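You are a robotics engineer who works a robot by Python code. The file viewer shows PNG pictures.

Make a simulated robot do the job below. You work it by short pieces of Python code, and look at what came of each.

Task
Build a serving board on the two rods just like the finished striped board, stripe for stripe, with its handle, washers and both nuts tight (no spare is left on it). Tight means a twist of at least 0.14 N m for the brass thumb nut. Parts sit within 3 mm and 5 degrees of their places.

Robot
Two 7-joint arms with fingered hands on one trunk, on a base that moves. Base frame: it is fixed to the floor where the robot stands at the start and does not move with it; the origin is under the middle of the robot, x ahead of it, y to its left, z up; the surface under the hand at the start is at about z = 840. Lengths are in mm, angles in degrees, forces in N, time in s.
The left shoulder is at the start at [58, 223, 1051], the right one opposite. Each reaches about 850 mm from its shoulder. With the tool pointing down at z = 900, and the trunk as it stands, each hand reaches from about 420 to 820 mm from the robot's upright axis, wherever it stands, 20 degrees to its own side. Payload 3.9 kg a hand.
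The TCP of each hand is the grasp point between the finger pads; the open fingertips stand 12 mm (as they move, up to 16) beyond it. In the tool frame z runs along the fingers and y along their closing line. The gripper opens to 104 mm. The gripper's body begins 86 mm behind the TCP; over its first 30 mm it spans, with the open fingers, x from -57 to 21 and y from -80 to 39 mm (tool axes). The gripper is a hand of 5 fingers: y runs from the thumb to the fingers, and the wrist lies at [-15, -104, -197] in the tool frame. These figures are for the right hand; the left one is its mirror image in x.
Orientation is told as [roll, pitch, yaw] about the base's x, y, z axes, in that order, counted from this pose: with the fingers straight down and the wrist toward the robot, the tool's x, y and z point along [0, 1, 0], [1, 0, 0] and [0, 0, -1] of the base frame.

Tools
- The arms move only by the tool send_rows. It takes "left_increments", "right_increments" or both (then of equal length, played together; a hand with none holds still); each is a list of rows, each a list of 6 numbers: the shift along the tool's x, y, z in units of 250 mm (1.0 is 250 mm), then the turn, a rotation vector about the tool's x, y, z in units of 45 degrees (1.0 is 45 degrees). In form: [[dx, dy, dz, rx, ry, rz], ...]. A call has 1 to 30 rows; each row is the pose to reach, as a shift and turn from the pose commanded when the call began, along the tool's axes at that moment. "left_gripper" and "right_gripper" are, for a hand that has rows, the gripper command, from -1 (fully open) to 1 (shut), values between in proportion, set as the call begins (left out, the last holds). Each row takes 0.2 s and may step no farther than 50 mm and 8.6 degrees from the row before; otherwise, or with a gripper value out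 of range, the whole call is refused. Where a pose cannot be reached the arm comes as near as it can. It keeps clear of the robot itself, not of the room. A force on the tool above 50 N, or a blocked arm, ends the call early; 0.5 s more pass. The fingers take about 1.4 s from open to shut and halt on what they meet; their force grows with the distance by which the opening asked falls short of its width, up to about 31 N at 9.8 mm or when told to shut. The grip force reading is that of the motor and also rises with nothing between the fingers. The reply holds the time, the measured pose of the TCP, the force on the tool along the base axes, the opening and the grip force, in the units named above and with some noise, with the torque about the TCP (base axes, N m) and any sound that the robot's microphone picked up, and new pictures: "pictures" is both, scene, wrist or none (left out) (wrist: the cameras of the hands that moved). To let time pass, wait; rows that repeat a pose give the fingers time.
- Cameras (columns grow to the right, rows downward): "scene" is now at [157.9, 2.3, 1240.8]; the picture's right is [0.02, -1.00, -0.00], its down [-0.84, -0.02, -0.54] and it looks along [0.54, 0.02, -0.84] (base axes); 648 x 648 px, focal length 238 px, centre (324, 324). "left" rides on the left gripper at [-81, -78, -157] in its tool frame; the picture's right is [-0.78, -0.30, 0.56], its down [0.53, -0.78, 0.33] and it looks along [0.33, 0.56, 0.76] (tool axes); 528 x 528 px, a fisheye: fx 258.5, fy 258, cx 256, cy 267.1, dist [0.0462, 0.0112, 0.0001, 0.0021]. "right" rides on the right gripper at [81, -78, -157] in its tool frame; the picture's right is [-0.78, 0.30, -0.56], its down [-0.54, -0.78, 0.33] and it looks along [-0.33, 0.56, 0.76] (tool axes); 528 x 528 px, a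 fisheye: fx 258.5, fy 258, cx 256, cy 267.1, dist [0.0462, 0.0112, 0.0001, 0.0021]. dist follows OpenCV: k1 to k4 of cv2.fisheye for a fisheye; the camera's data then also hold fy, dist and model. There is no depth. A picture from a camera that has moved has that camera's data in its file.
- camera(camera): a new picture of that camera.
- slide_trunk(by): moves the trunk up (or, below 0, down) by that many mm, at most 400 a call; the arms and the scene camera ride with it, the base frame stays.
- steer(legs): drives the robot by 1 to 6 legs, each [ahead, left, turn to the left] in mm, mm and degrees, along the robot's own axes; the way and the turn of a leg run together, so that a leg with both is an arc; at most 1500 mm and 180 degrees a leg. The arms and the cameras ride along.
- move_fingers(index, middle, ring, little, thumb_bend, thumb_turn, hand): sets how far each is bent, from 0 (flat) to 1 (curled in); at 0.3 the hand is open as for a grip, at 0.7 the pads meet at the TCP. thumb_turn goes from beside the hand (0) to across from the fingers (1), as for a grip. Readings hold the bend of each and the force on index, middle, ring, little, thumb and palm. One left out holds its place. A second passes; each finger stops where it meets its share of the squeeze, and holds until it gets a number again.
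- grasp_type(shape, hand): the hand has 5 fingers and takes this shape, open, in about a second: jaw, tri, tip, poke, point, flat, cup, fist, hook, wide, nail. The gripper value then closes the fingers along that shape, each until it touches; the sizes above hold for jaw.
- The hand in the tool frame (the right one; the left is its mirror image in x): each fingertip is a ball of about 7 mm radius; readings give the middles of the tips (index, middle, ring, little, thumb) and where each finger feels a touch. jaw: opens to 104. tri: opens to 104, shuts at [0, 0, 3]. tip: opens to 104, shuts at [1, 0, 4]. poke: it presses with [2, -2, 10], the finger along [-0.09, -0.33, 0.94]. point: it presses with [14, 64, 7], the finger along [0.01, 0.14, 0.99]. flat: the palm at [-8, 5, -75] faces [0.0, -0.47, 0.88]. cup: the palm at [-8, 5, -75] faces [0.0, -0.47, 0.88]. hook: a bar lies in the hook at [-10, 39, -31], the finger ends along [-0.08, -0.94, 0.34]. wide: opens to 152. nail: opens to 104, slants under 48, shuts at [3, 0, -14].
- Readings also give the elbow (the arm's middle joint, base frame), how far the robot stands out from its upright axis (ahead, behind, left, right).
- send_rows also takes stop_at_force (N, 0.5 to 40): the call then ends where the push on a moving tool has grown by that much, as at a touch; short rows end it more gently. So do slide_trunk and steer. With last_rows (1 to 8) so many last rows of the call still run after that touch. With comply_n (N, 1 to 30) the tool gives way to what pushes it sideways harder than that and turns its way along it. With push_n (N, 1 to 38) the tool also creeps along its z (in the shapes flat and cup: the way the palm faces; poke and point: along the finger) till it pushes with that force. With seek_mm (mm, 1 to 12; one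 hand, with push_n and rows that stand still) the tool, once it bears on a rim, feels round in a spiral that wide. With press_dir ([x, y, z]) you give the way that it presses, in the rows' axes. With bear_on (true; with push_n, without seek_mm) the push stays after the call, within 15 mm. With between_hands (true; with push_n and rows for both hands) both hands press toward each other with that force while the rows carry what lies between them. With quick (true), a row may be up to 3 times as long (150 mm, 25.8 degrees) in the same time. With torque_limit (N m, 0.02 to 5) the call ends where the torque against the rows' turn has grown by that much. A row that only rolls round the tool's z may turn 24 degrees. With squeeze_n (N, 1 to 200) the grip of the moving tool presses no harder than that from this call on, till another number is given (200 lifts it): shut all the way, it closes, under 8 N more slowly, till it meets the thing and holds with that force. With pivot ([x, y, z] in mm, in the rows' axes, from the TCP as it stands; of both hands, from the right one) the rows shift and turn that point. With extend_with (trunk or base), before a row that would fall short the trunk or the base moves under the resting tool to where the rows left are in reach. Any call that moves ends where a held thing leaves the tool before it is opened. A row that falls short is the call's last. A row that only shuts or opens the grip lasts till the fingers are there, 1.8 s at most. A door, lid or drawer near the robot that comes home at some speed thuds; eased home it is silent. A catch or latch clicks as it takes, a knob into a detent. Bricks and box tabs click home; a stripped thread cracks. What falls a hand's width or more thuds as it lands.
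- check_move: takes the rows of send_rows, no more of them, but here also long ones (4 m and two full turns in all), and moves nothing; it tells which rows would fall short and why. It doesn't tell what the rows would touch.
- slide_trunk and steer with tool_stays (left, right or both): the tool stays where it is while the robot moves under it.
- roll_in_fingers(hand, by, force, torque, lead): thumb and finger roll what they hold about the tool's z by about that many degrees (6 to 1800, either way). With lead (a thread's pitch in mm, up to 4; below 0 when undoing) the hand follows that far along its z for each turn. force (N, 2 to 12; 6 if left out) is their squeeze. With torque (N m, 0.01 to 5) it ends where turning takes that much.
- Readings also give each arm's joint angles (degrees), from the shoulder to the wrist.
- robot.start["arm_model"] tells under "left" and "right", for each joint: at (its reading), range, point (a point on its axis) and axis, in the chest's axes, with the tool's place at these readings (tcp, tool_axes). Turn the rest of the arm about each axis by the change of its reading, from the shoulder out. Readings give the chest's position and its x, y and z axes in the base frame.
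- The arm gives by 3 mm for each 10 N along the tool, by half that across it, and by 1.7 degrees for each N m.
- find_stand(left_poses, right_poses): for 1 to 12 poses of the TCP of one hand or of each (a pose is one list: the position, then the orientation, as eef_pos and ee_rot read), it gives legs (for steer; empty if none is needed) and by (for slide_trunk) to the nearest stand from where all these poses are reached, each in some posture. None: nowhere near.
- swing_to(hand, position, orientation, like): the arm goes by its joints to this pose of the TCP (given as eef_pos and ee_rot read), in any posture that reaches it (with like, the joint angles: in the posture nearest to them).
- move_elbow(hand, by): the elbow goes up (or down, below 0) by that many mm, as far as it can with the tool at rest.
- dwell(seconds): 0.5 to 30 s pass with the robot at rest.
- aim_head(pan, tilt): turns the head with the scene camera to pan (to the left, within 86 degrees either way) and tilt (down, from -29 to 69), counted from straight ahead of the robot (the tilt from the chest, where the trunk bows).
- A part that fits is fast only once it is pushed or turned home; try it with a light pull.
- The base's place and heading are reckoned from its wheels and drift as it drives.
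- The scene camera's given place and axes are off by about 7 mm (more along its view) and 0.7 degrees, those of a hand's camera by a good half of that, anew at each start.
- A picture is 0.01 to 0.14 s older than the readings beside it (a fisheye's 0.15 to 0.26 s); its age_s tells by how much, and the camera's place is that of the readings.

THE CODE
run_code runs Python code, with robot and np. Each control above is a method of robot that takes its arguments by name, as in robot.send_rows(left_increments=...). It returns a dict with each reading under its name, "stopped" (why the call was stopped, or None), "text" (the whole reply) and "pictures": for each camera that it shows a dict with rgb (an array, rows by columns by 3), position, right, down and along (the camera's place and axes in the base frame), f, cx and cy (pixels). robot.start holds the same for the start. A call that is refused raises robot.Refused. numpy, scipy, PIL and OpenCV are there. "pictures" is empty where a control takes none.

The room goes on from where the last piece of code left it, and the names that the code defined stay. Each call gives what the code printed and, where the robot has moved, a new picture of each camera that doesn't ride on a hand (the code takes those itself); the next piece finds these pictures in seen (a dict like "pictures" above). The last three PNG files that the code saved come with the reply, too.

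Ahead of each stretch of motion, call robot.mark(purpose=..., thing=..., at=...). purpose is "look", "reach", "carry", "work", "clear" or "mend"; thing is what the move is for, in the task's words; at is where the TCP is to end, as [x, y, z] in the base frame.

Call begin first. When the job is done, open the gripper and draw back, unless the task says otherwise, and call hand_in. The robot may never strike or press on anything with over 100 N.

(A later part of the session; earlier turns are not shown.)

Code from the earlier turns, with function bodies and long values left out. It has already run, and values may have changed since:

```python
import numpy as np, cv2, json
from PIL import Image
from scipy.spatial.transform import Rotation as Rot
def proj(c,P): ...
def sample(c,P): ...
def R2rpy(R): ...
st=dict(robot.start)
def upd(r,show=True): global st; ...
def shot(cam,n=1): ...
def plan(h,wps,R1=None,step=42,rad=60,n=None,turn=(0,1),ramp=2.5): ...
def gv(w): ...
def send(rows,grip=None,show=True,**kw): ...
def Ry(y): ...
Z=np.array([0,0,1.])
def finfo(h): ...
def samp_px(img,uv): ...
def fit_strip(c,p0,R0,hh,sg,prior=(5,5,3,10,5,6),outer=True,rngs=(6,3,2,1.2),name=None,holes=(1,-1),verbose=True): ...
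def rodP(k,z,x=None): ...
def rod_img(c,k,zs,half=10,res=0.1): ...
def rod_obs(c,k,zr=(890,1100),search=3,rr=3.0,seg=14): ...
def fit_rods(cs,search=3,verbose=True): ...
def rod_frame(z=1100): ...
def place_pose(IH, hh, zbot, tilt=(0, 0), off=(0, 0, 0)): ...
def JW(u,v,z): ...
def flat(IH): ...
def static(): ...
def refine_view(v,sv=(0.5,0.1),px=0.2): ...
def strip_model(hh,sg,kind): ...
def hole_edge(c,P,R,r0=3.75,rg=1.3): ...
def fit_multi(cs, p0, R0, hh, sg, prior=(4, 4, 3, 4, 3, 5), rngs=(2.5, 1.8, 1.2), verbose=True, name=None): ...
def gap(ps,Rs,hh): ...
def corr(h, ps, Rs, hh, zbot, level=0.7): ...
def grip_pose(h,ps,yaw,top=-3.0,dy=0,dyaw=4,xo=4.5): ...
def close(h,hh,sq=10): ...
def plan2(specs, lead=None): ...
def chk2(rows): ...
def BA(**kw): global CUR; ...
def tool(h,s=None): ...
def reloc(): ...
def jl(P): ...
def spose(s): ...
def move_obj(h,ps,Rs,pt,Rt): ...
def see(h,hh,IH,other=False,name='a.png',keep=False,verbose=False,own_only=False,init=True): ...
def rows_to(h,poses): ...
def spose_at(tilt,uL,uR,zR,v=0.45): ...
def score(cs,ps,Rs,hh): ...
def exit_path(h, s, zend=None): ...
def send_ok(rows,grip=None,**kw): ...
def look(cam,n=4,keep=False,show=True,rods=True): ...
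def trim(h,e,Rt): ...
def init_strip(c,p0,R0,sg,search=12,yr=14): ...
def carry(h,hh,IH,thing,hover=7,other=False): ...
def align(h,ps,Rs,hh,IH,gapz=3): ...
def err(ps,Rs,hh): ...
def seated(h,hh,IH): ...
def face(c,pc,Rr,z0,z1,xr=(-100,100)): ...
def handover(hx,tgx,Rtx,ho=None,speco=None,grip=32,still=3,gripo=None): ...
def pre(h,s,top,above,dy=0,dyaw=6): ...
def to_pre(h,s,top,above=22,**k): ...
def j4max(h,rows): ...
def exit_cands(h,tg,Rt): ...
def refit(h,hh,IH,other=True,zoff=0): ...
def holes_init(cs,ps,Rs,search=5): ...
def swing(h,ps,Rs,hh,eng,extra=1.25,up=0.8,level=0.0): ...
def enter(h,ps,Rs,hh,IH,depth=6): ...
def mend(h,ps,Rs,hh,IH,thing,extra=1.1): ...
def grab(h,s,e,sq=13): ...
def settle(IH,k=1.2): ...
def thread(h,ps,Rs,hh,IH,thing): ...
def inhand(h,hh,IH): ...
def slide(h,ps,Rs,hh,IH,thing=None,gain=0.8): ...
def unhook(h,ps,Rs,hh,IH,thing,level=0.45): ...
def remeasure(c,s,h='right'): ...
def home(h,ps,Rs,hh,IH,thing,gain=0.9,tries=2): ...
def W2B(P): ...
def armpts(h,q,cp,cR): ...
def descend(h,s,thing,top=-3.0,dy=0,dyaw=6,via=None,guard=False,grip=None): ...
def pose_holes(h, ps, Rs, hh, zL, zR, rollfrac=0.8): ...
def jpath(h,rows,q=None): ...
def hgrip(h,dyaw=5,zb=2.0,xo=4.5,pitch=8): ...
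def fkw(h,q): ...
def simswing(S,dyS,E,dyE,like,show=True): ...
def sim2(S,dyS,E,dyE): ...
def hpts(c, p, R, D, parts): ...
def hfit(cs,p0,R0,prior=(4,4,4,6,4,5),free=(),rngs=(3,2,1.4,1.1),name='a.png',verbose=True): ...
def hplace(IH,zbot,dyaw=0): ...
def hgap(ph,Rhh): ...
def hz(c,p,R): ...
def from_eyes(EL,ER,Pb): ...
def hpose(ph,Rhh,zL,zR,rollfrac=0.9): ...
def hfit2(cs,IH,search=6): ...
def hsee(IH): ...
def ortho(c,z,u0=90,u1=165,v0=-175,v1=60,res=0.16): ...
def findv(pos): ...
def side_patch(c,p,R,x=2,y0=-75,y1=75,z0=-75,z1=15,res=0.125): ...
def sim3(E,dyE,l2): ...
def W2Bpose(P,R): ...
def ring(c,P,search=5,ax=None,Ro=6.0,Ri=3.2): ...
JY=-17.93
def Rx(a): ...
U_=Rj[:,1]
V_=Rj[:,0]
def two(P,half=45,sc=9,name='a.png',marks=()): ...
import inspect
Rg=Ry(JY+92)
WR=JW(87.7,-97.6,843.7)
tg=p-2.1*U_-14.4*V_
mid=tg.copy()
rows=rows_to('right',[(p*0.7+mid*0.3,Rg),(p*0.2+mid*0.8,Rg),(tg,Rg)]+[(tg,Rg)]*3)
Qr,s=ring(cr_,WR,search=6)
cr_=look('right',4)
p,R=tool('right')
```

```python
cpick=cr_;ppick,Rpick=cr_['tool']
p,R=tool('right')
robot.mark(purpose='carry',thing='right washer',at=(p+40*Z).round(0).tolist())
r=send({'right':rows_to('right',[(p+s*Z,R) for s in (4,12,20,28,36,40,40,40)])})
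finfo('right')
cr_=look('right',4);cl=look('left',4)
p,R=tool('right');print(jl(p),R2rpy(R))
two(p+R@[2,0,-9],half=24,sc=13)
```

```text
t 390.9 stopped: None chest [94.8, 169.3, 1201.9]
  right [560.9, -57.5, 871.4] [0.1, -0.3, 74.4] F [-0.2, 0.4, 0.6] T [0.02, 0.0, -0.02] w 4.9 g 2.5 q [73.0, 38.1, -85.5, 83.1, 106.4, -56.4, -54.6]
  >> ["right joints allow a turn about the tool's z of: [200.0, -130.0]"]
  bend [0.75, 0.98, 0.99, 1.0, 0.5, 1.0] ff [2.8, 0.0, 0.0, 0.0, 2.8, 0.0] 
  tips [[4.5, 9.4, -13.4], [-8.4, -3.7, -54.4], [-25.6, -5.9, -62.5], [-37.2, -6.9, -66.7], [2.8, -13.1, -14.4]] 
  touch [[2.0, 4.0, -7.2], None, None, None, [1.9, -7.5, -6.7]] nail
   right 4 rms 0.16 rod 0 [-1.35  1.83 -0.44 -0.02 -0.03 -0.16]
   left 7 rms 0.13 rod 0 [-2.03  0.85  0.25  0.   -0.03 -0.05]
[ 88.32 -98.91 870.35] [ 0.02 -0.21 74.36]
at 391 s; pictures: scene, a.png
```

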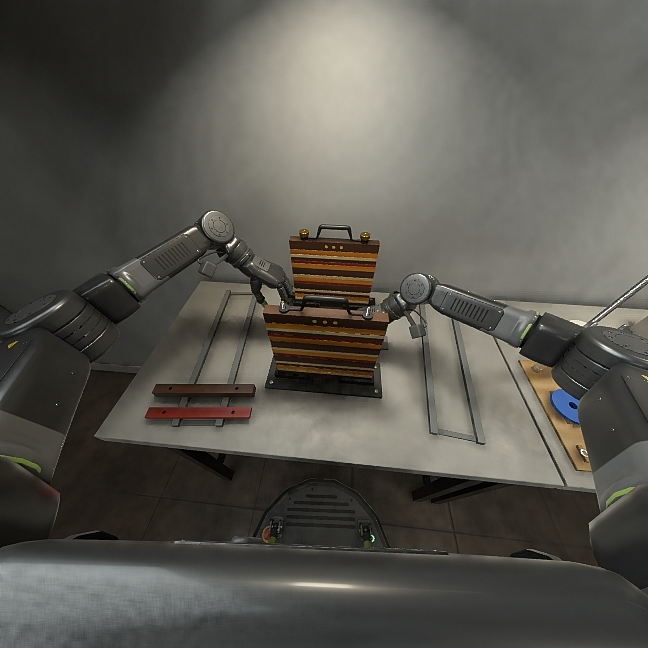

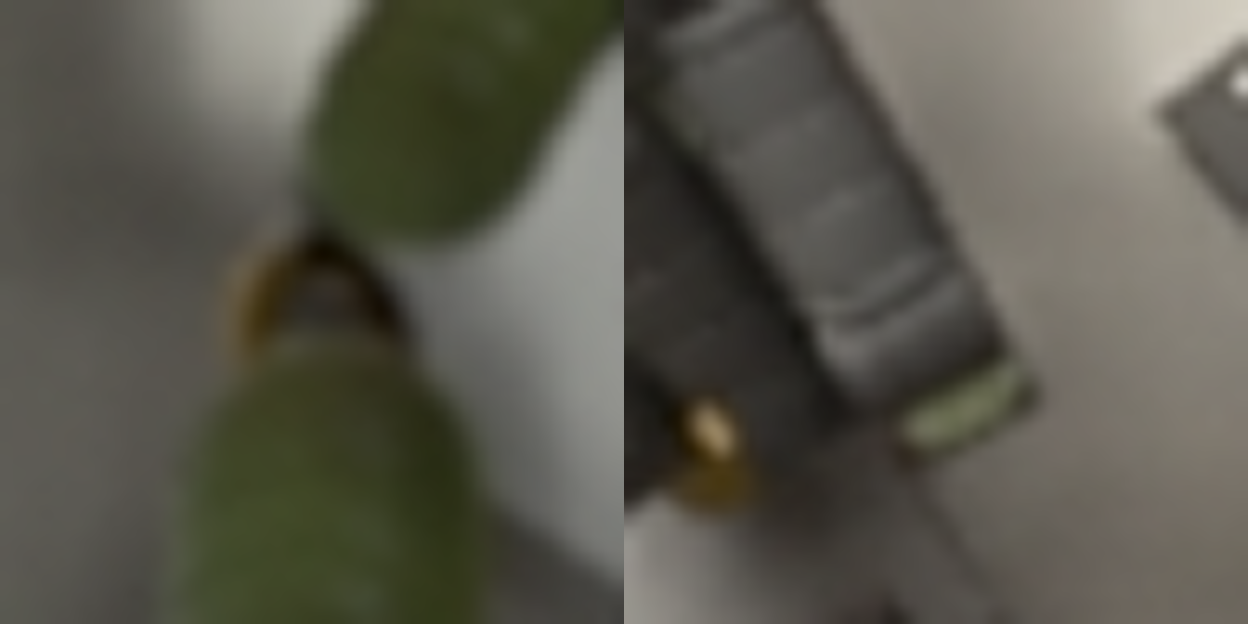

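```python
def tproj(c,Pt):
    p,R=c['tool'];return proj(c,p+np.atleast_2d(Pt)@R.T)
def crop(c,uv,half,sc,gamma=0.6,gain=1.0):
    o=np.round(uv).astype(int)-half
    a=np.clip(c['rgb']*gain,0,255)/255;a=(a**gamma*255).astype(np.uint8);a=cv2.copyMakeBorder(a,400,400,400,400,0)
    im=a[o[1]+400:o[1]+400+2*half,o[0]+400:o[0]+400+2*half]
    return cv2.resize(im,None,fx=sc,fy=sc,interpolation=cv2.INTER_CUBIC),o
def poly(im,uv,o,sc,col,closed=True):
    u=(uv-o)*sc-.5;cv2.polylines(im,[np.round(u*16).astype(np.int32)],closed,col,1,cv2.LINE_AA,4)
def circ(C,r,R=np.eye(3),n=48):
    t=np.linspace(0,2*np.pi,n);return C+r*(np.cos(t)[:,None]*R[:,0]+np.sin(t)[:,None]*R[:,1])
cr8=look('right',8)
uv0=tproj(cr8,[2,0,-9])[0];print(uv0)
ims=[]
Wt=Rpick.T@(JW(87.6,-99.6,843.7)-ppick);print(Wt)
for c,g in ((cpick,2.0),(cr8,1.3)):
    im,o=crop(c,uv0,16,20,gain=g)
    for dz in (0,1.6):
        poly(im,tproj(c,circ(Wt+[0,0,dz],6)),o,20,(0,255,255));poly(im,tproj(c,circ(Wt+[0,0,dz],3.2)),o,20,(0,255,255))
    ims.append(im)
Image.fromarray(np.hstack(ims)).save('a.png')
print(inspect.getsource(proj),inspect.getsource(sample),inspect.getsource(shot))
```

```text
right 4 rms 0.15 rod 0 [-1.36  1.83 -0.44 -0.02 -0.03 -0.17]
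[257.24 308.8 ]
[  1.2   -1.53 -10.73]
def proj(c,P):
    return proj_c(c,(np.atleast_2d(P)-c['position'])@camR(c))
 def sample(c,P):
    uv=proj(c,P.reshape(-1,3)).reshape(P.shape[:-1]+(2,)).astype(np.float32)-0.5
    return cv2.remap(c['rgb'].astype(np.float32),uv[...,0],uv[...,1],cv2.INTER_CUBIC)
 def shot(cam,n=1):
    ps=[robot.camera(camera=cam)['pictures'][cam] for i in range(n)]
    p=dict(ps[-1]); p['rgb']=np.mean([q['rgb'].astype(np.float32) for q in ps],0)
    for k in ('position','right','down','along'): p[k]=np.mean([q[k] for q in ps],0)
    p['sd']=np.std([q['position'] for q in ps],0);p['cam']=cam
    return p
at 391 s; pictures: a.png
```

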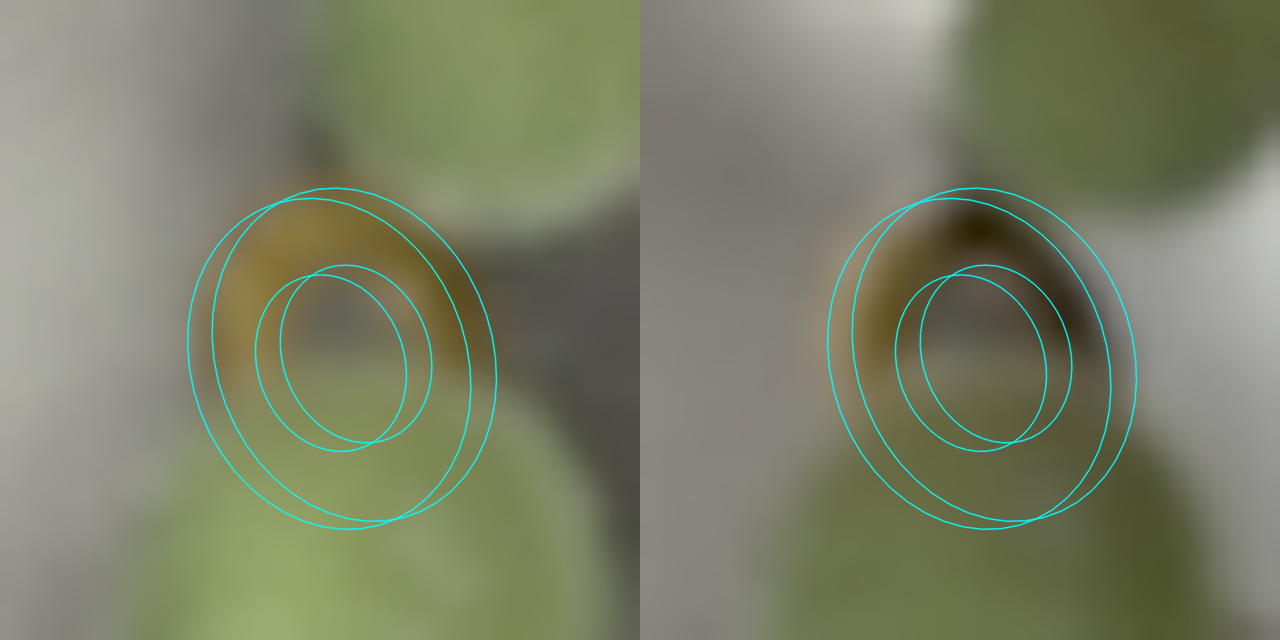

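```python
p,R=tool('right')
WT=np.array([0.9,-0.85,-9.0])   # mid-thickness in tool frame
R0_=Ry(JY)
tipR=rodP('R',1108)[0];print(tipR,jl(tipR))
tg=tipR+Z*9-R0_@WT;print(jl(tg))
wps=[JW(88,-105,1040),JW(70,-100,1135),tg+Z*22+U_*8,tg]
rows=plan('right',wps,R0_,step=36,rad=45,turn=(0.3,0.85))
print(len(rows),chk2({'right':rows})[:300])
J=jpath('right',rows);print(np.round(J,0) if not isinstance(J,tuple) else J)
for rw in rows:
    pp=p+R@(np.array(rw[:3])*250);RR=R@Rot.from_rotvec(np.radians(np.array(rw[3:])*45)).as_matrix()
    print(jl(pp).round(0),'cam',jl(pp+RR@[81,-78,-157]).round(0),'body',jl(pp+RR@[21,-80,-86]).round(0),'thumb',jl(pp+RR@[0,-52,-12]).round(0))
```

```text
[ 480.36  -15.13 1108.  ] [  -0.01  -79.97 1108.  ]
[   0.84  -80.87 1108.  ]
25 every row is in reach
right fingertips at the last pose, as now bent (base frame): [[493.0, -12.0, 1122.0], [477.0, -19.0, 1163.0], [469.0, -34.0, 1171.0], [465.0, -45.0, 1176.0], [472.0, -6.0, 1124.0]]
[[ 73.  38. -85.  83. 107. -57. -55.   0.]
 [ 74.  38. -85.  83. 107. -58. -54.   0.]
 [ 76.  39. -85.  84. 107. -59. -53.   0.]
 [ 77.  39. -84.  85. 108. -60. -52.   0.]
 [ 78.  39. -84.  86. 108. -61. -51.   0.]
 [ 80.  40. -83.  87. 109. -62. -50.   0.]
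 [ 81.  40. -83.  87. 109. -64. -49.   0.]
 [ 83.  40. -83.  88. 110. -64. -47.   0.]
 [ 85.  42. -83.  92. 107. -61. -37.   0.]
 [ 87.  44. -84.  95. 103. -59. -26.   0.]
 [ 89.  45. -85.  99.  98. -58. -15.   0.]
 [ 91.  46. -85. 102.  93. -58.  -3.   0.]
 [ 94.  47. -86. 105.  88. -59.   8.   0.]
 [ 96.  46. -86. 107.  84. -61.  20.   0.]
 [ 99.  46. -86. 109.  80. -64.  30.   0.]
 [101.  45. -86. 111.  77. -68.  40.   0.]
 [103.  44. -86. 112.  75. -73.  50.   0.]
 [106.  42. -86. 113.  74. -78.  59.   0.]
 [108.  40. -86. 115.  74. -84.  69.   0.]
 [110.  37. -87. 116.  74. -89.  78.   0.]
 [111.  35. -87. 118.  74. -93.  85.   0.]
 [111.  35. -87. 121.  74. -94.  88.   0.]
 [111.  35. -87. 123.  74. -94.  91.   0.]
 [110.  34. -87. 125.  73. -94.  92.   0.]
 [110.  34. -88. 125.  73. -94.  93.   0.]]
[ 88. -99. 875.] cam [  11. -181. 1031.] body [  71. -180.  960.] thumb [  90. -151.  887.]
[ 88. -99. 885.] cam [  11. -181. 1042.] body [  71. -181.  971.] thumb [  90. -151.  897.]
[  88. -100.  900.] cam [  11. -182. 1056.] body [  71. -181.  985.] thumb [  90. -152.  911.]
[  88. -100.  914.] cam [  11. -182. 1071.] body [  70. -182. 1000.] thumb [  90. -152.  926.]
[  88. -101.  929.] cam [  10. -183. 1085.] body [  70. -182. 1014.] thumb [  90. -153.  941.]
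[  88. -102.  943.] cam [  10. -183. 1100.] body [  70. -183. 1029.] thumb [  90. -154.  955.]
[  88. -102.  958.] cam [  10. -184. 1115.] body [  70. -183. 1044.] thumb [  90. -154.  970.]
[  88. -103.  972.] cam [   9. -183. 1129.] body [  69. -183. 1058.] thumb [  90. -155.  984.]
[  88. -103.  987.] cam [  -0. -173. 1144.] body [  59. -181. 1073.] thumb [  83. -155.  999.]
[  88. -104. 1002.] cam [  -8. -162. 1158.] body [  50. -177. 1087.] thumb [  76. -154. 1013.]
[  88. -104. 1016.] cam [ -15. -149. 1173.] body [  40. -172. 1102.] thumb [  70. -153. 1028.]
[  87. -104. 1031.] cam [ -21. -136. 1188.] body [  31. -165. 1117.] thumb [  63. -150. 1043.]
[  85. -104. 1045.] cam [ -26. -122. 1202.] body [  22. -158. 1131.] thumb [  56. -147. 1057.]
[  84. -104. 1060.] cam [ -29. -107. 1217.] body [  14. -149. 1146.] thumb [  49. -142. 1072.]
[  81. -103. 1074.] cam [ -31.  -92. 1231.] body [   7. -139. 1160.] thumb [  42. -137. 1086.]
[  79. -102. 1089.] cam [ -31.  -78. 1246.] body [   0. -129. 1175.] thumb [  35. -131. 1101.]
[  75. -101. 1103.] cam [ -30.  -63. 1260.] body [  -6. -118. 1189.] thumb [  29. -124. 1115.]
[  70. -100. 1116.] cam [ -30.  -48. 1273.] body [ -13. -105. 1202.] thumb [  20. -116. 1128.]
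[  61.  -97. 1127.] cam [ -32.  -33. 1284.] body [ -22.  -92. 1213.] thumb [  10. -107. 1139.]
[  48.  -93. 1132.] cam [ -36.  -18. 1289.] body [ -34.  -78. 1218.] thumb [  -4.  -97. 1144.]
[  34.  -89. 1132.] cam [ -44.   -8. 1289.] body [ -46.  -68. 1218.] thumb [ -18.  -89. 1144.]
[  20.  -85. 1128.] cam [ -58.   -4. 1285.] body [ -60.  -64. 1214.] thumb [ -32.  -85. 1140.]
[   8.  -82. 1120.] cam [ -70.   -1. 1277.] body [ -72.  -61. 1206.] thumb [ -44.  -82. 1132.]
[   3.  -81. 1112.] cam [ -75.    0. 1269.] body [ -77.  -60. 1198.] thumb [ -49.  -81. 1124.]
[   1.  -81. 1108.] cam [ -77.    0. 1265.] body [ -79.  -60. 1194.] thumb [ -51.  -81. 1120.]
at 391 s; pictures: scene
```

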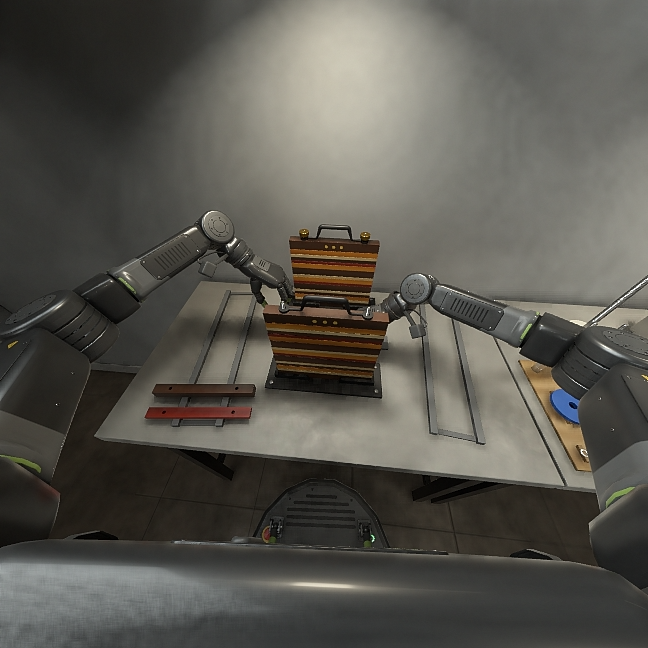

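```python
print([j['range'] for j in robot.start['arm_model']['right']['joints']] if 'joints' in robot.start['arm_model']['right'] else robot.start['arm_model']['right'])
R0_=Ry(JY+12)
tg=tipR+Z*9-R0_@WT
wps=[JW(88,-105,1040),JW(70,-100,1133),tg+Z*20+U_*8,tg]
rows=plan('right',wps,R0_,step=36,rad=45,turn=(0.33,0.87))
robot.mark(purpose='carry',thing='right washer',at=tg.round(0).tolist())
r=send_ok({'right':rows+[rows[-1]]*3})
finfo('right')
cr_=look('right',8)
p,R=tool('right');print(jl(p),R2rpy(R),jl(p+R@WT))
def showW(c,WT,k,half=22,sc=16,gain=1.2,name='a.png',R_=np.eye(3)):
    uv0=tproj(c,WT)[0]
    a,o=crop(c,uv0+[0,3],half,sc,gain=gain);im=a.copy()
    for dz in (-0.8,0.8):
        poly(im,tproj(c,circ(WT+R_@[0,0,dz],6,R_)),o,sc,(0,255,255));poly(im,tproj(c,circ(WT+R_@[0,0,dz],3.2,R_)),o,sc,(0,255,255))
    for z in (1108,1100,1091.6): poly(im,proj(c,circ(rodP(k,z)[0],2.5)),o,sc,(255,0,255))
    Image.fromarray(np.hstack([a,im])).save(name)
showW(cr_,WT,'R')
Image.fromarray(cr_['rgb'].astype(np.uint8)).save('b.png')
```

```text
{'at': [105.66, 41.54, -47.55, 101.01, -110.05, 113.25, -133.3], 'range': [[-66.0, 170.0], [-23.0, 147.0], [-147.0, 147.0], [2.0, 144.0], [-164.0, 164.0], [-115.0, 115.0], [-172.0, 172.0]], 'point': [[38.1, -153.8, 0.4], [38.1, -223.3, 0.3], [108.9, -288.5, 20.3], [279.9, -429.5, 82.5], [309.1, -375.7, 160.1], [338.9, -238.3, 310.1], [378.9, -238.2, 272.4]], 'axis': [[0.0, -1.0, -0.0002], [0.2715, 0.0002, -0.9624], [0.7204, -0.6632, 0.2031], [-0.6311, -0.5054, 0.5884], [0.1448, 0.6685, 0.7294], [-0.4995, 0.6857, -0.5294], [0.7276, 0.0004, -0.686]], 'slides': [False, False, False, False, False, False, False], 'tcp': [475.0, -223.2, 133.2], 'tool_axes': [[-0.0004, 1.0, 0.0003], [0.9857, 0.0003, 0.1682], [0.1682, 0.0003, -0.9857]]}
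t 396.0 stopped: None chest [95.3, 170.4, 1204.4]
  right [483.8, -13.8, 1109.3] [-0.2, -0.1, -6.2] F [0.1, -0.3, 0.1] T [0.01, -0.03, 0.0] w 5.0 g 3.0 q [111.5, 38.5, -90.0, 126.5, 73.6, -84.6, 81.4]
  >> ["right joints allow a turn about the tool's z of: [140.0, -230.0]"]
  bend [0.75, 0.97, 0.99, 1.0, 0.5, 1.0] ff [3.2, 0.1, 0.0, 0.1, 3.2, 0.0] 
  tips [[4.0, 7.7, -13.4], [-7.9, -3.3, -54.0], [-25.2, -6.5, -61.3], [-37.2, -6.9, -66.7], [2.8, -13.1, -14.4]] 
  touch [[3.1, 2.9, -7.3], None, None, None, [1.9, -9.1, -7.3]] nail
   right 7 rms 0.13 rod 0 [-0.56  0.08 -0.33 -0.04 -0.01 -0.1 ]
[   1.06  -78.37 1109.19] [-0.25 -0.03 -6.31] [   0.04  -77.62 1118.19]
at 396 s; pictures: scene, a.png, b.png
```

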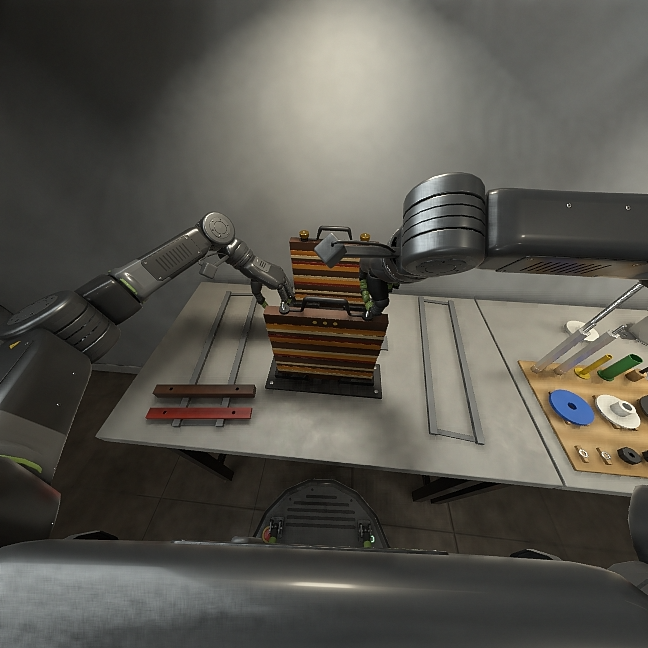

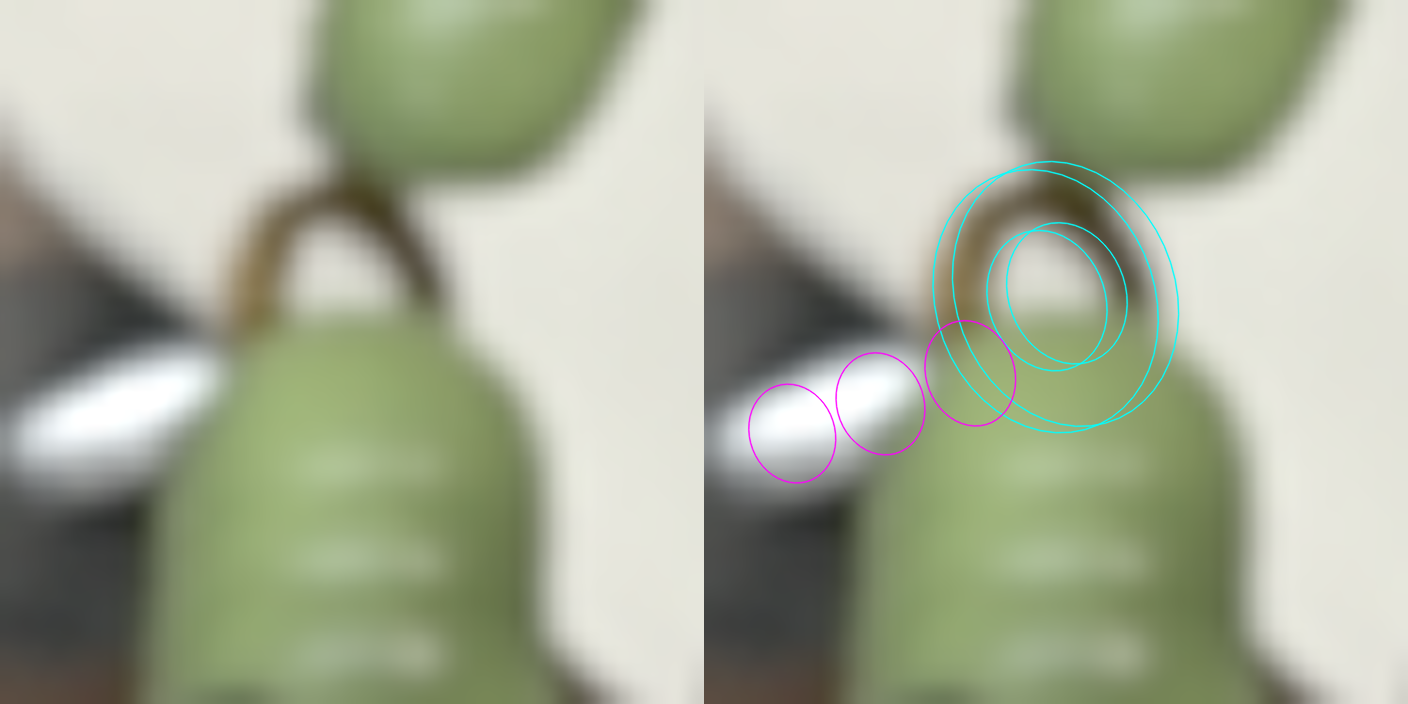

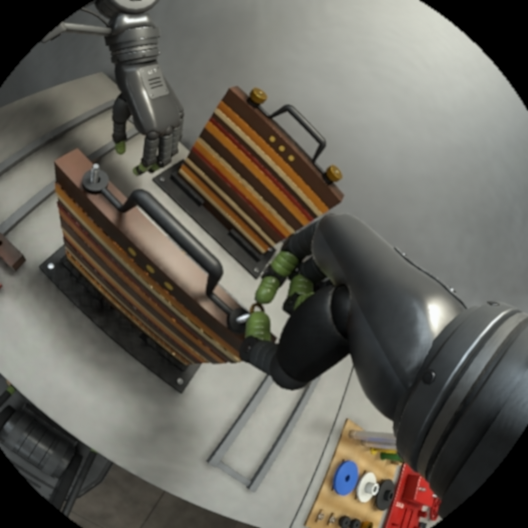

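```python
WT=np.array([1.2,-1.1,-9.0])
p,R=tool('right');w=p+R@WT
d=tipR+Z*3.2-w;print(d)
r=send({'right':rows_to('right',[(p+d*[0.8,0.8,0.4],R),(p+d,R)]+[(p+d,R)]*3)})
cr_=look('right',8)
p,R=tool('right');print(jl(p),R2rpy(R),jl(p+R@WT))
showW(cr_,WT,'R',gain=1.0)
```

```text
[-0.55 -2.54 -6.99]
t 397.1 stopped: None chest [95.3, 170.4, 1204.4]
  right [483.6, -14.5, 1102.7] [-0.2, -0.1, -6.2] F [0.8, -0.4, 0.1] T [0.0, 0.03, -0.03] w 5.0 g 3.2 q [110.6, 38.9, -90.6, 127.1, 72.5, -84.2, 81.8]
  >> ["right joints allow a turn about the tool's z of: [140.0, -230.0]"]
   right 7 rms 0.11 rod 0 [-0.54  1.03  0.2  -0.04 -0.03 -0.09]
[   0.78  -79.84 1101.86] [-0.24 -0.03 -6.31] [  -0.55  -78.85 1110.85]
at 397 s; pictures: scene, a.png
```

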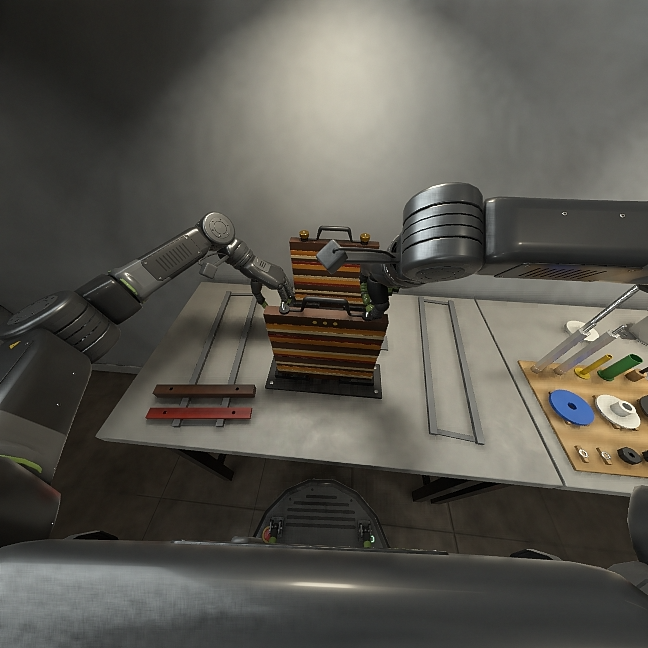

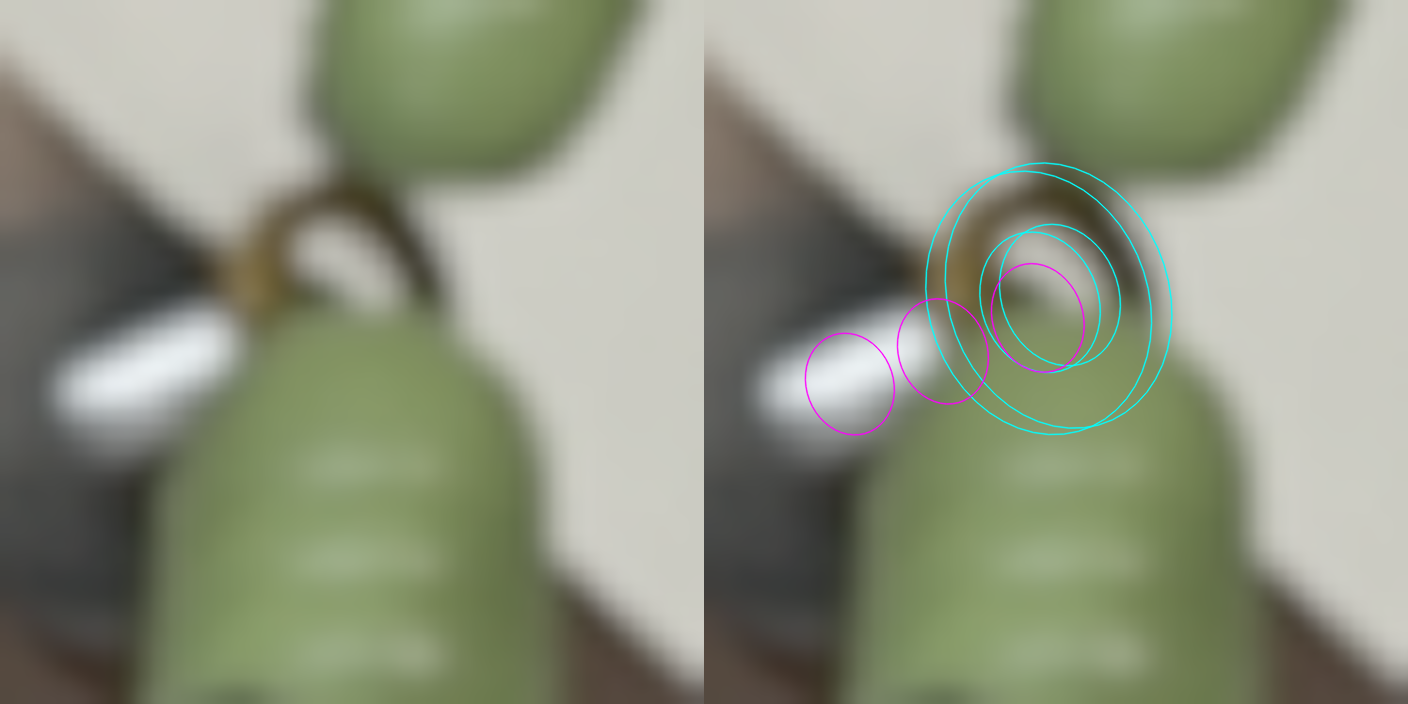

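```python
p,R=tool('right');w=p+R@WT
d=tipR+Z*1.6-w;print(d)
r=send({'right':rows_to('right',[(p+d*[1,1,0.3],R),(p+d,R)]+[(p+d,R)]*3)})
cr_=look('right',8)
p,R=tool('right');print(jl(p),R2rpy(R),jl(p+R@WT));finfo('right')
showW(cr_,WT,'R',gain=1.0)
```

```text
[ 0.18 -1.23 -1.25]
t 398.2 stopped: None chest [95.3, 170.4, 1204.4]
  right [482.9, -14.7, 1100.4] [-0.2, -0.1, -6.2] F [0.8, 0.4, 1.2] T [0.01, 0.0, 0.01] w 5.0 g 2.9 q [110.4, 39.3, -90.7, 127.3, 72.1, -84.1, 81.6]
  >> ["right joints allow a turn about the tool's z of: [140.0, -230.0]"]
   right 7 rms 0.15 rod 0 [ 0.73  0.8   0.47 -0.09  0.08 -0.09]
[   1.11  -81.39 1100.31] [-0.34 -0.05 -6.37] [  -0.23  -80.39 1109.3 ]
  bend [0.75, 0.97, 0.99, 1.0, 0.5, 1.0] ff [3.3, 0.0, 0.1, 0.1, 3.4, 0.0] 
  tips [[4.0, 7.7, -13.4], [-7.9, -3.3, -54.0], [-25.2, -6.5, -61.3], [-37.2, -6.9, -66.7], [2.8, -13.1, -14.4]] 
  touch [[2.0, 3.6, -7.3], None, None, None, [2.1, -9.2, -7.1]] nail
at 398 s; pictures: scene, a.png
```

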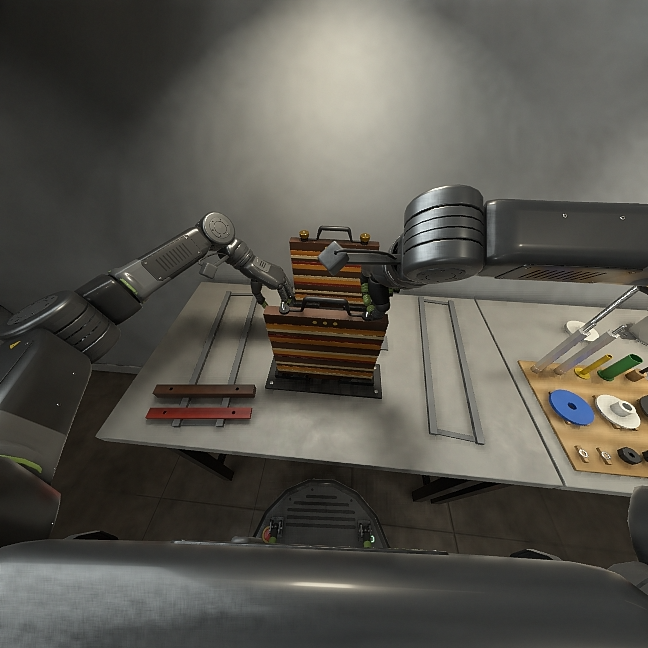

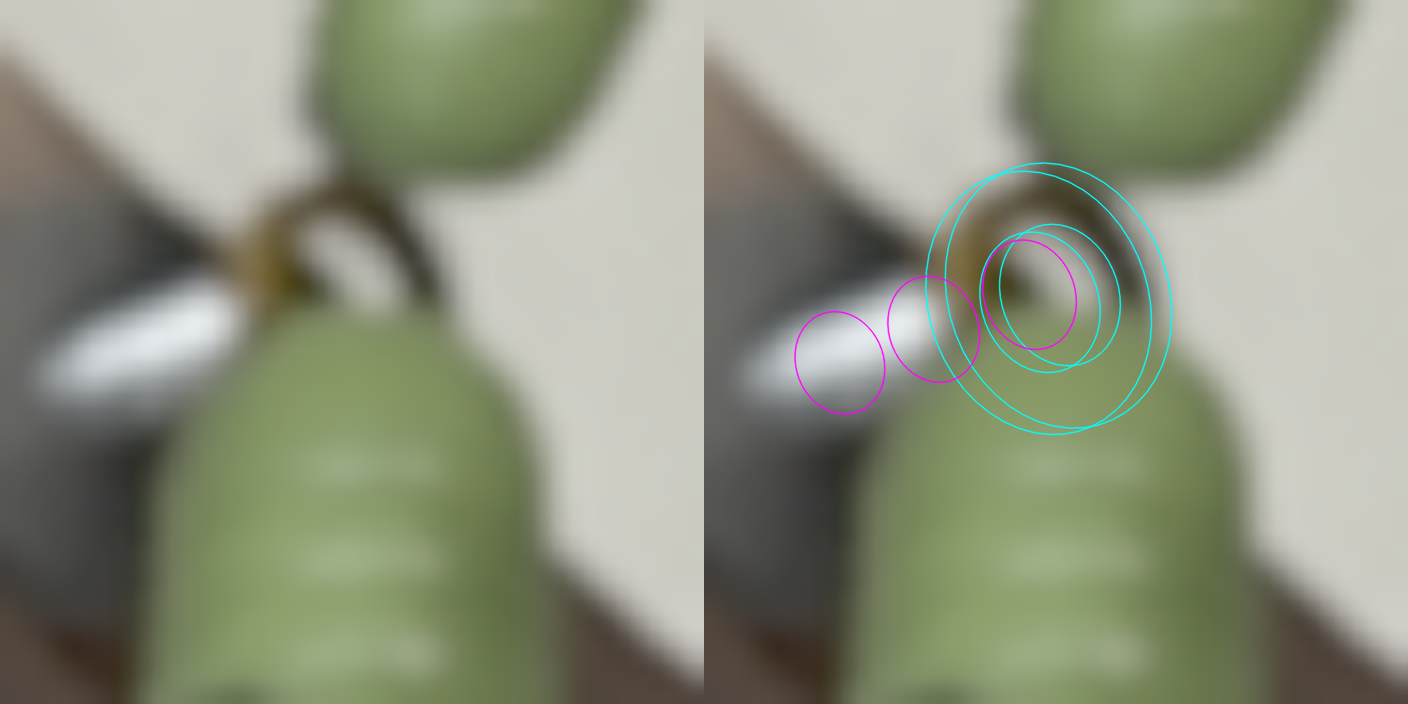

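```python
cprev=cr_
p,R=tool('right')
d=np.array([0,0,-3.0])-0.15*U_+0.5*V_
r=send({'right':rows_to('right',[(p+d*[1,1,0.25],R),(p+d*[1,1,0.5],R),(p+d*[1,1,0.75],R),(p+d,R)]+[(p+d,R)]*3)},stop_at_force=1.6)
if st['stopped']: upd(robot.dwell(seconds=0.5))
cr_=look('right',8)
p,R=tool('right');print(jl(p),R2rpy(R),jl(p+R@WT));finfo('right')
showW(cr_,WT,'R',gain=1.0)
```

```text
t 399.8 stopped: None chest [95.3, 170.3, 1204.4]
  right [483.6, -15.4, 1097.2] [-0.2, 0.0, -6.2] F [0.0, -0.8, 0.0] T [-0.01, 0.01, -0.05] w 5.0 g 3.4 q [110.0, 39.2, -91.0, 127.4, 71.6, -83.9, 81.8]
  >> ["right joints allow a turn about the tool's z of: [140.0, -230.0]"]
   right 7 rms 0.08 rod 0 [-0.18  0.31  0.16 -0.1   0.09 -0.1 ]
[   1.69  -80.85 1097.  ] [-0.35  0.06 -6.37] [   0.37  -79.84 1105.99]
  bend [0.75, 0.97, 0.99, 1.0, 0.5, 1.0] ff [3.2, 0.2, 0.0, 0.0, 3.4, 0.0] 
  tips [[4.0, 7.7, -13.4], [-7.9, -3.3, -54.0], [-25.2, -6.5, -61.3], [-37.2, -6.9, -66.7], [2.8, -13.1, -14.4]] 
  touch [[2.5, 3.3, -6.9], None, None, None, [1.9, -8.9, -6.8]] nail
at 400 s; pictures: scene, a.png
```

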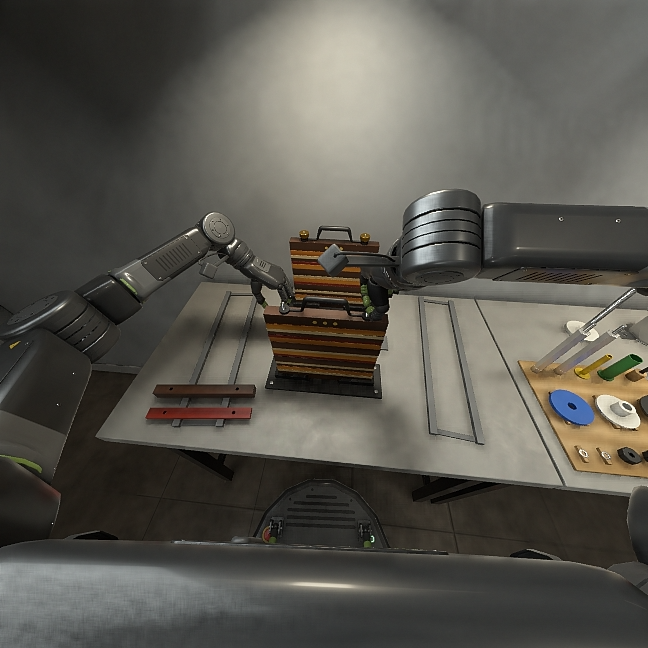

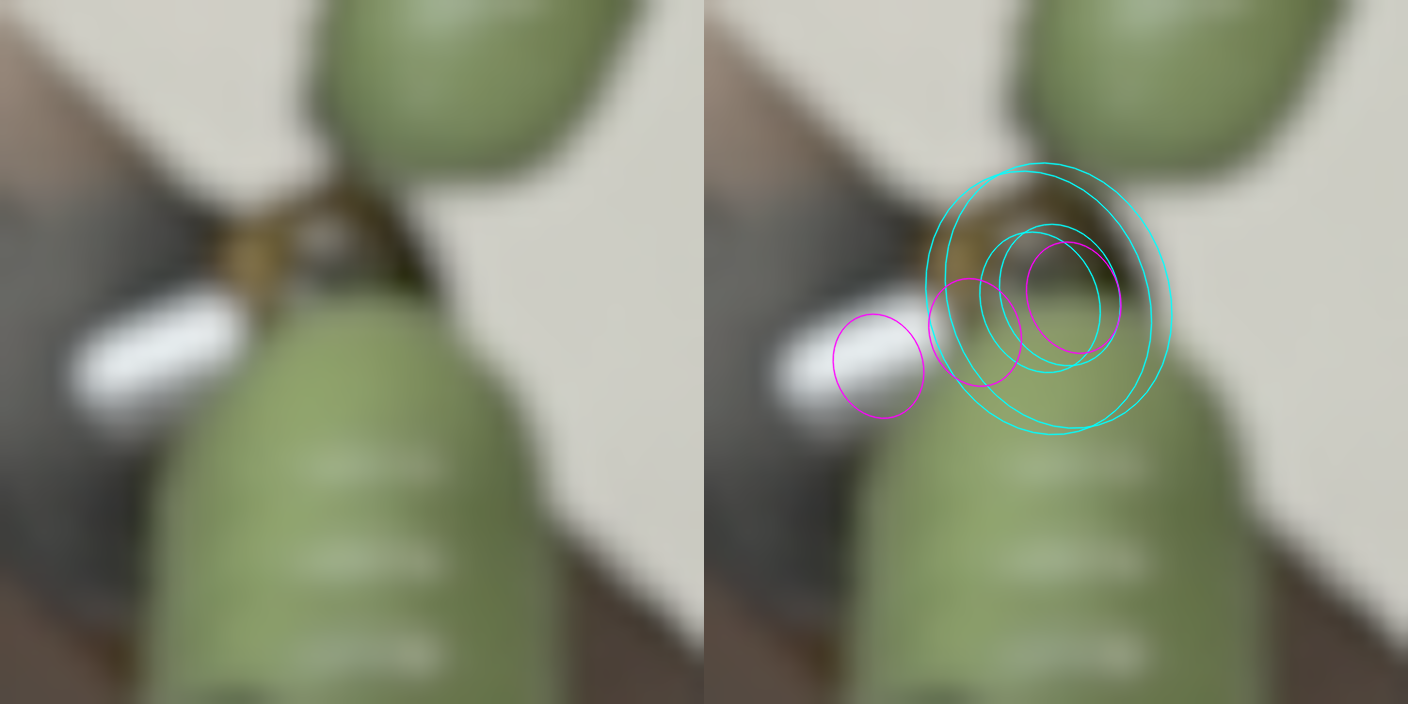

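```python
p,R=tool('right')
d=np.array([0,0,-4.0])-0.3*U_
r=send({'right':rows_to('right',[(p+d*[1,1,0.25],R),(p+d*[1,1,0.5],R),(p+d*[1,1,0.75],R),(p+d,R)]+[(p+d,R)]*3)},stop_at_force=1.6)
if st['stopped']: upd(robot.dwell(seconds=0.5))
cr_=look('right',8)
p,R=tool('right');print(jl(p),R2rpy(R),jl(p+R@WT));finfo('right')
showW(cr_,WT,'R',gain=1.0)
```

```text
t 401.4 stopped: None chest [95.3, 170.4, 1204.4]
  right [483.5, -14.2, 1093.8] [-0.2, 0.0, -6.2] F [0.7, 1.0, 0.7] T [-0.01, 0.01, 0.03] w 5.0 g 2.6 q [109.6, 39.1, -91.2, 127.7, 71.0, -83.9, 82.2]
  >> ["right joints allow a turn about the tool's z of: [140.0, -230.0]"]
   right 7 rms 0.14 rod 0 [ 0.74  1.53  0.6   0.01 -0.   -0.07]
[   1.23  -80.85 1093.27] [-0.23  0.02 -6.3 ] [  -0.1   -79.86 1102.26]
  bend [0.75, 0.97, 0.99, 1.0, 0.5, 1.0] ff [3.3, 0.0, 0.0, 0.0, 3.4, 0.0] 
  tips [[4.0, 7.7, -13.4], [-7.9, -3.3, -54.0], [-25.2, -6.5, -61.3], [-37.2, -6.9, -66.7], [2.8, -13.1, -14.4]] 
  touch [[2.1, 3.9, -7.3], None, None, None, [2.2, -8.4, -7.3]] nail
at 401 s; pictures: scene, a.png
```

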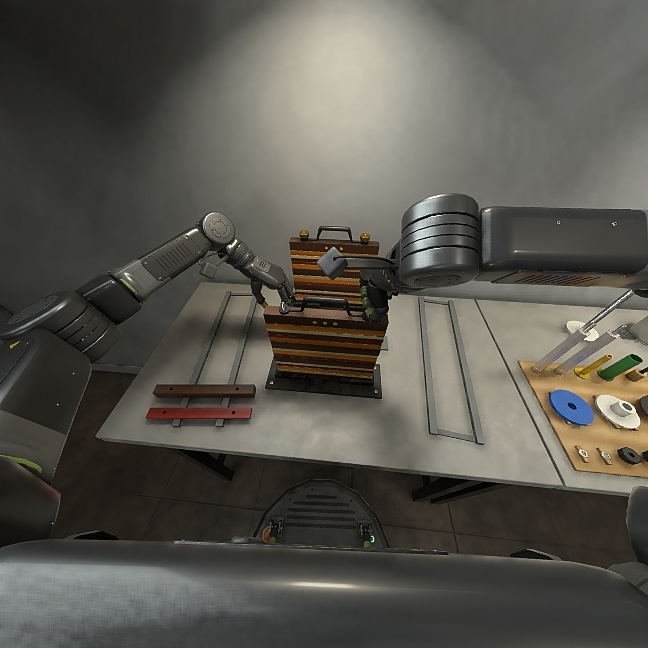

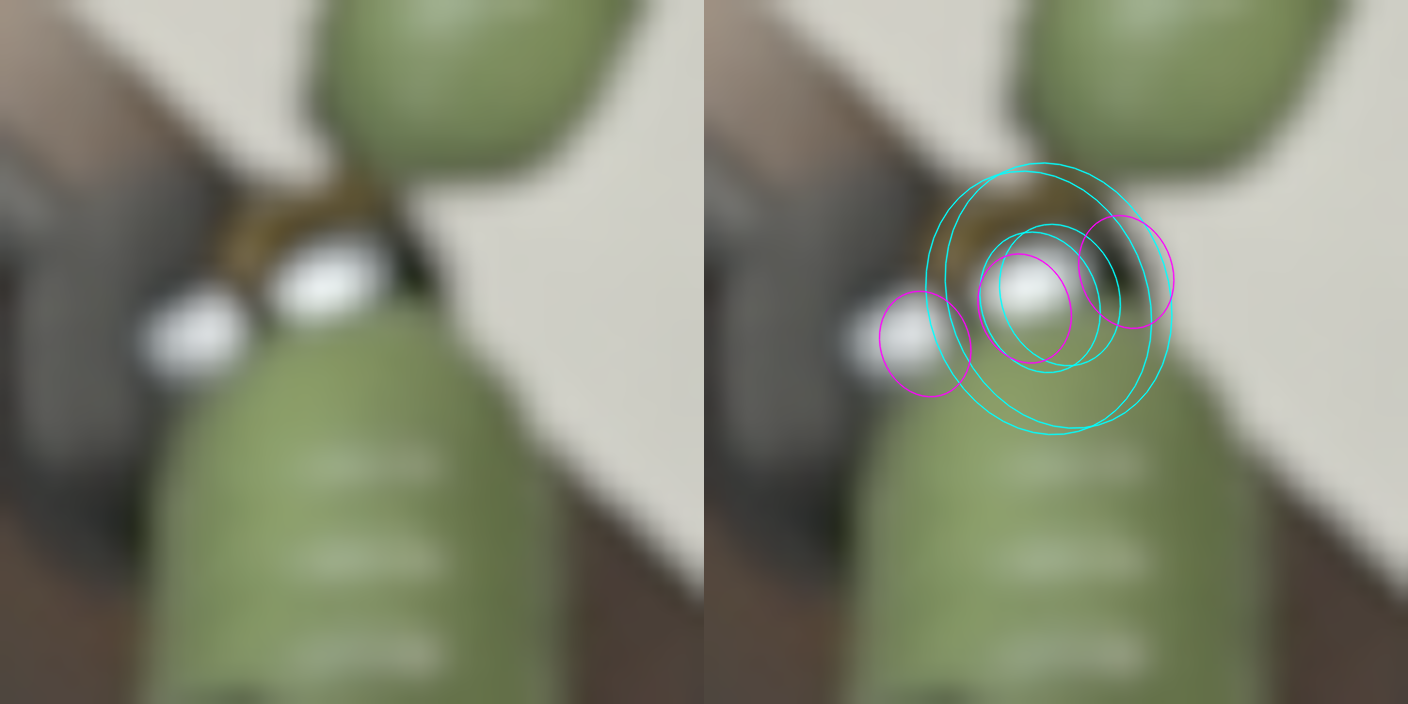

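```python
p,R=tool('right')
robot.mark(purpose='clear',thing='right washer',at=(p+30*Z).round(0).tolist())
r=send({'right':rows_to('right',[(p,R)]*3+[(p+Z*s,R) for s in (5,15,26,32,34,34,34)])},{'right':gv(24)})
cr_=look('right',8)
p,R=tool('right');print(jl(p),R2rpy(R));finfo('right')
im,o=crop(cr_,proj(cr_,rodP('R',1095)[0])[0],26,14,gamma=0.7)
a=im.copy();poly(im,proj(cr_,circ(rodP('R',1093.2)[0],6)),o,14,(0,255,255));poly(im,proj(cr_,circ(rodP('R',1108)[0],2.5)),o,14,(255,0,255))
Image.fromarray(np.hstack([a,im])).save('a.png')
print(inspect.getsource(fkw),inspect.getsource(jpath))
```

```text
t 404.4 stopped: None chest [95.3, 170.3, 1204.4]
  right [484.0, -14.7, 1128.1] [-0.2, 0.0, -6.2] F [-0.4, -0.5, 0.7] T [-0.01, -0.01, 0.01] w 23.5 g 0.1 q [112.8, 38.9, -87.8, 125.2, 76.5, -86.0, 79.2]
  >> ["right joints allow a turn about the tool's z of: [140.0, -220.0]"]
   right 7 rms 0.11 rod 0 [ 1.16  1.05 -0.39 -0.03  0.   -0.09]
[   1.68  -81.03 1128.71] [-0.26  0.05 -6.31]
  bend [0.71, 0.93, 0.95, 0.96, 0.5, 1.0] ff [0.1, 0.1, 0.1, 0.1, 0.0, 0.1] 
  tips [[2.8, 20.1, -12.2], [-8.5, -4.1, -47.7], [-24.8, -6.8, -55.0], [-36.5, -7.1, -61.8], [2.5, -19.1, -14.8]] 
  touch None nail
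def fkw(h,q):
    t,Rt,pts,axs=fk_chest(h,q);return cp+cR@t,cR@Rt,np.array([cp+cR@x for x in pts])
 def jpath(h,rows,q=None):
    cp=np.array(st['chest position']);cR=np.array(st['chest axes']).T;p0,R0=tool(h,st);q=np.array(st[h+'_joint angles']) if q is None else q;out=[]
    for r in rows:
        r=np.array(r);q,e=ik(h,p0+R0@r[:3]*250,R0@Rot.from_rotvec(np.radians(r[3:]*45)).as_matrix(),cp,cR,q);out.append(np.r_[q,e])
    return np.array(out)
at 404 s; pictures: scene, a.png
```

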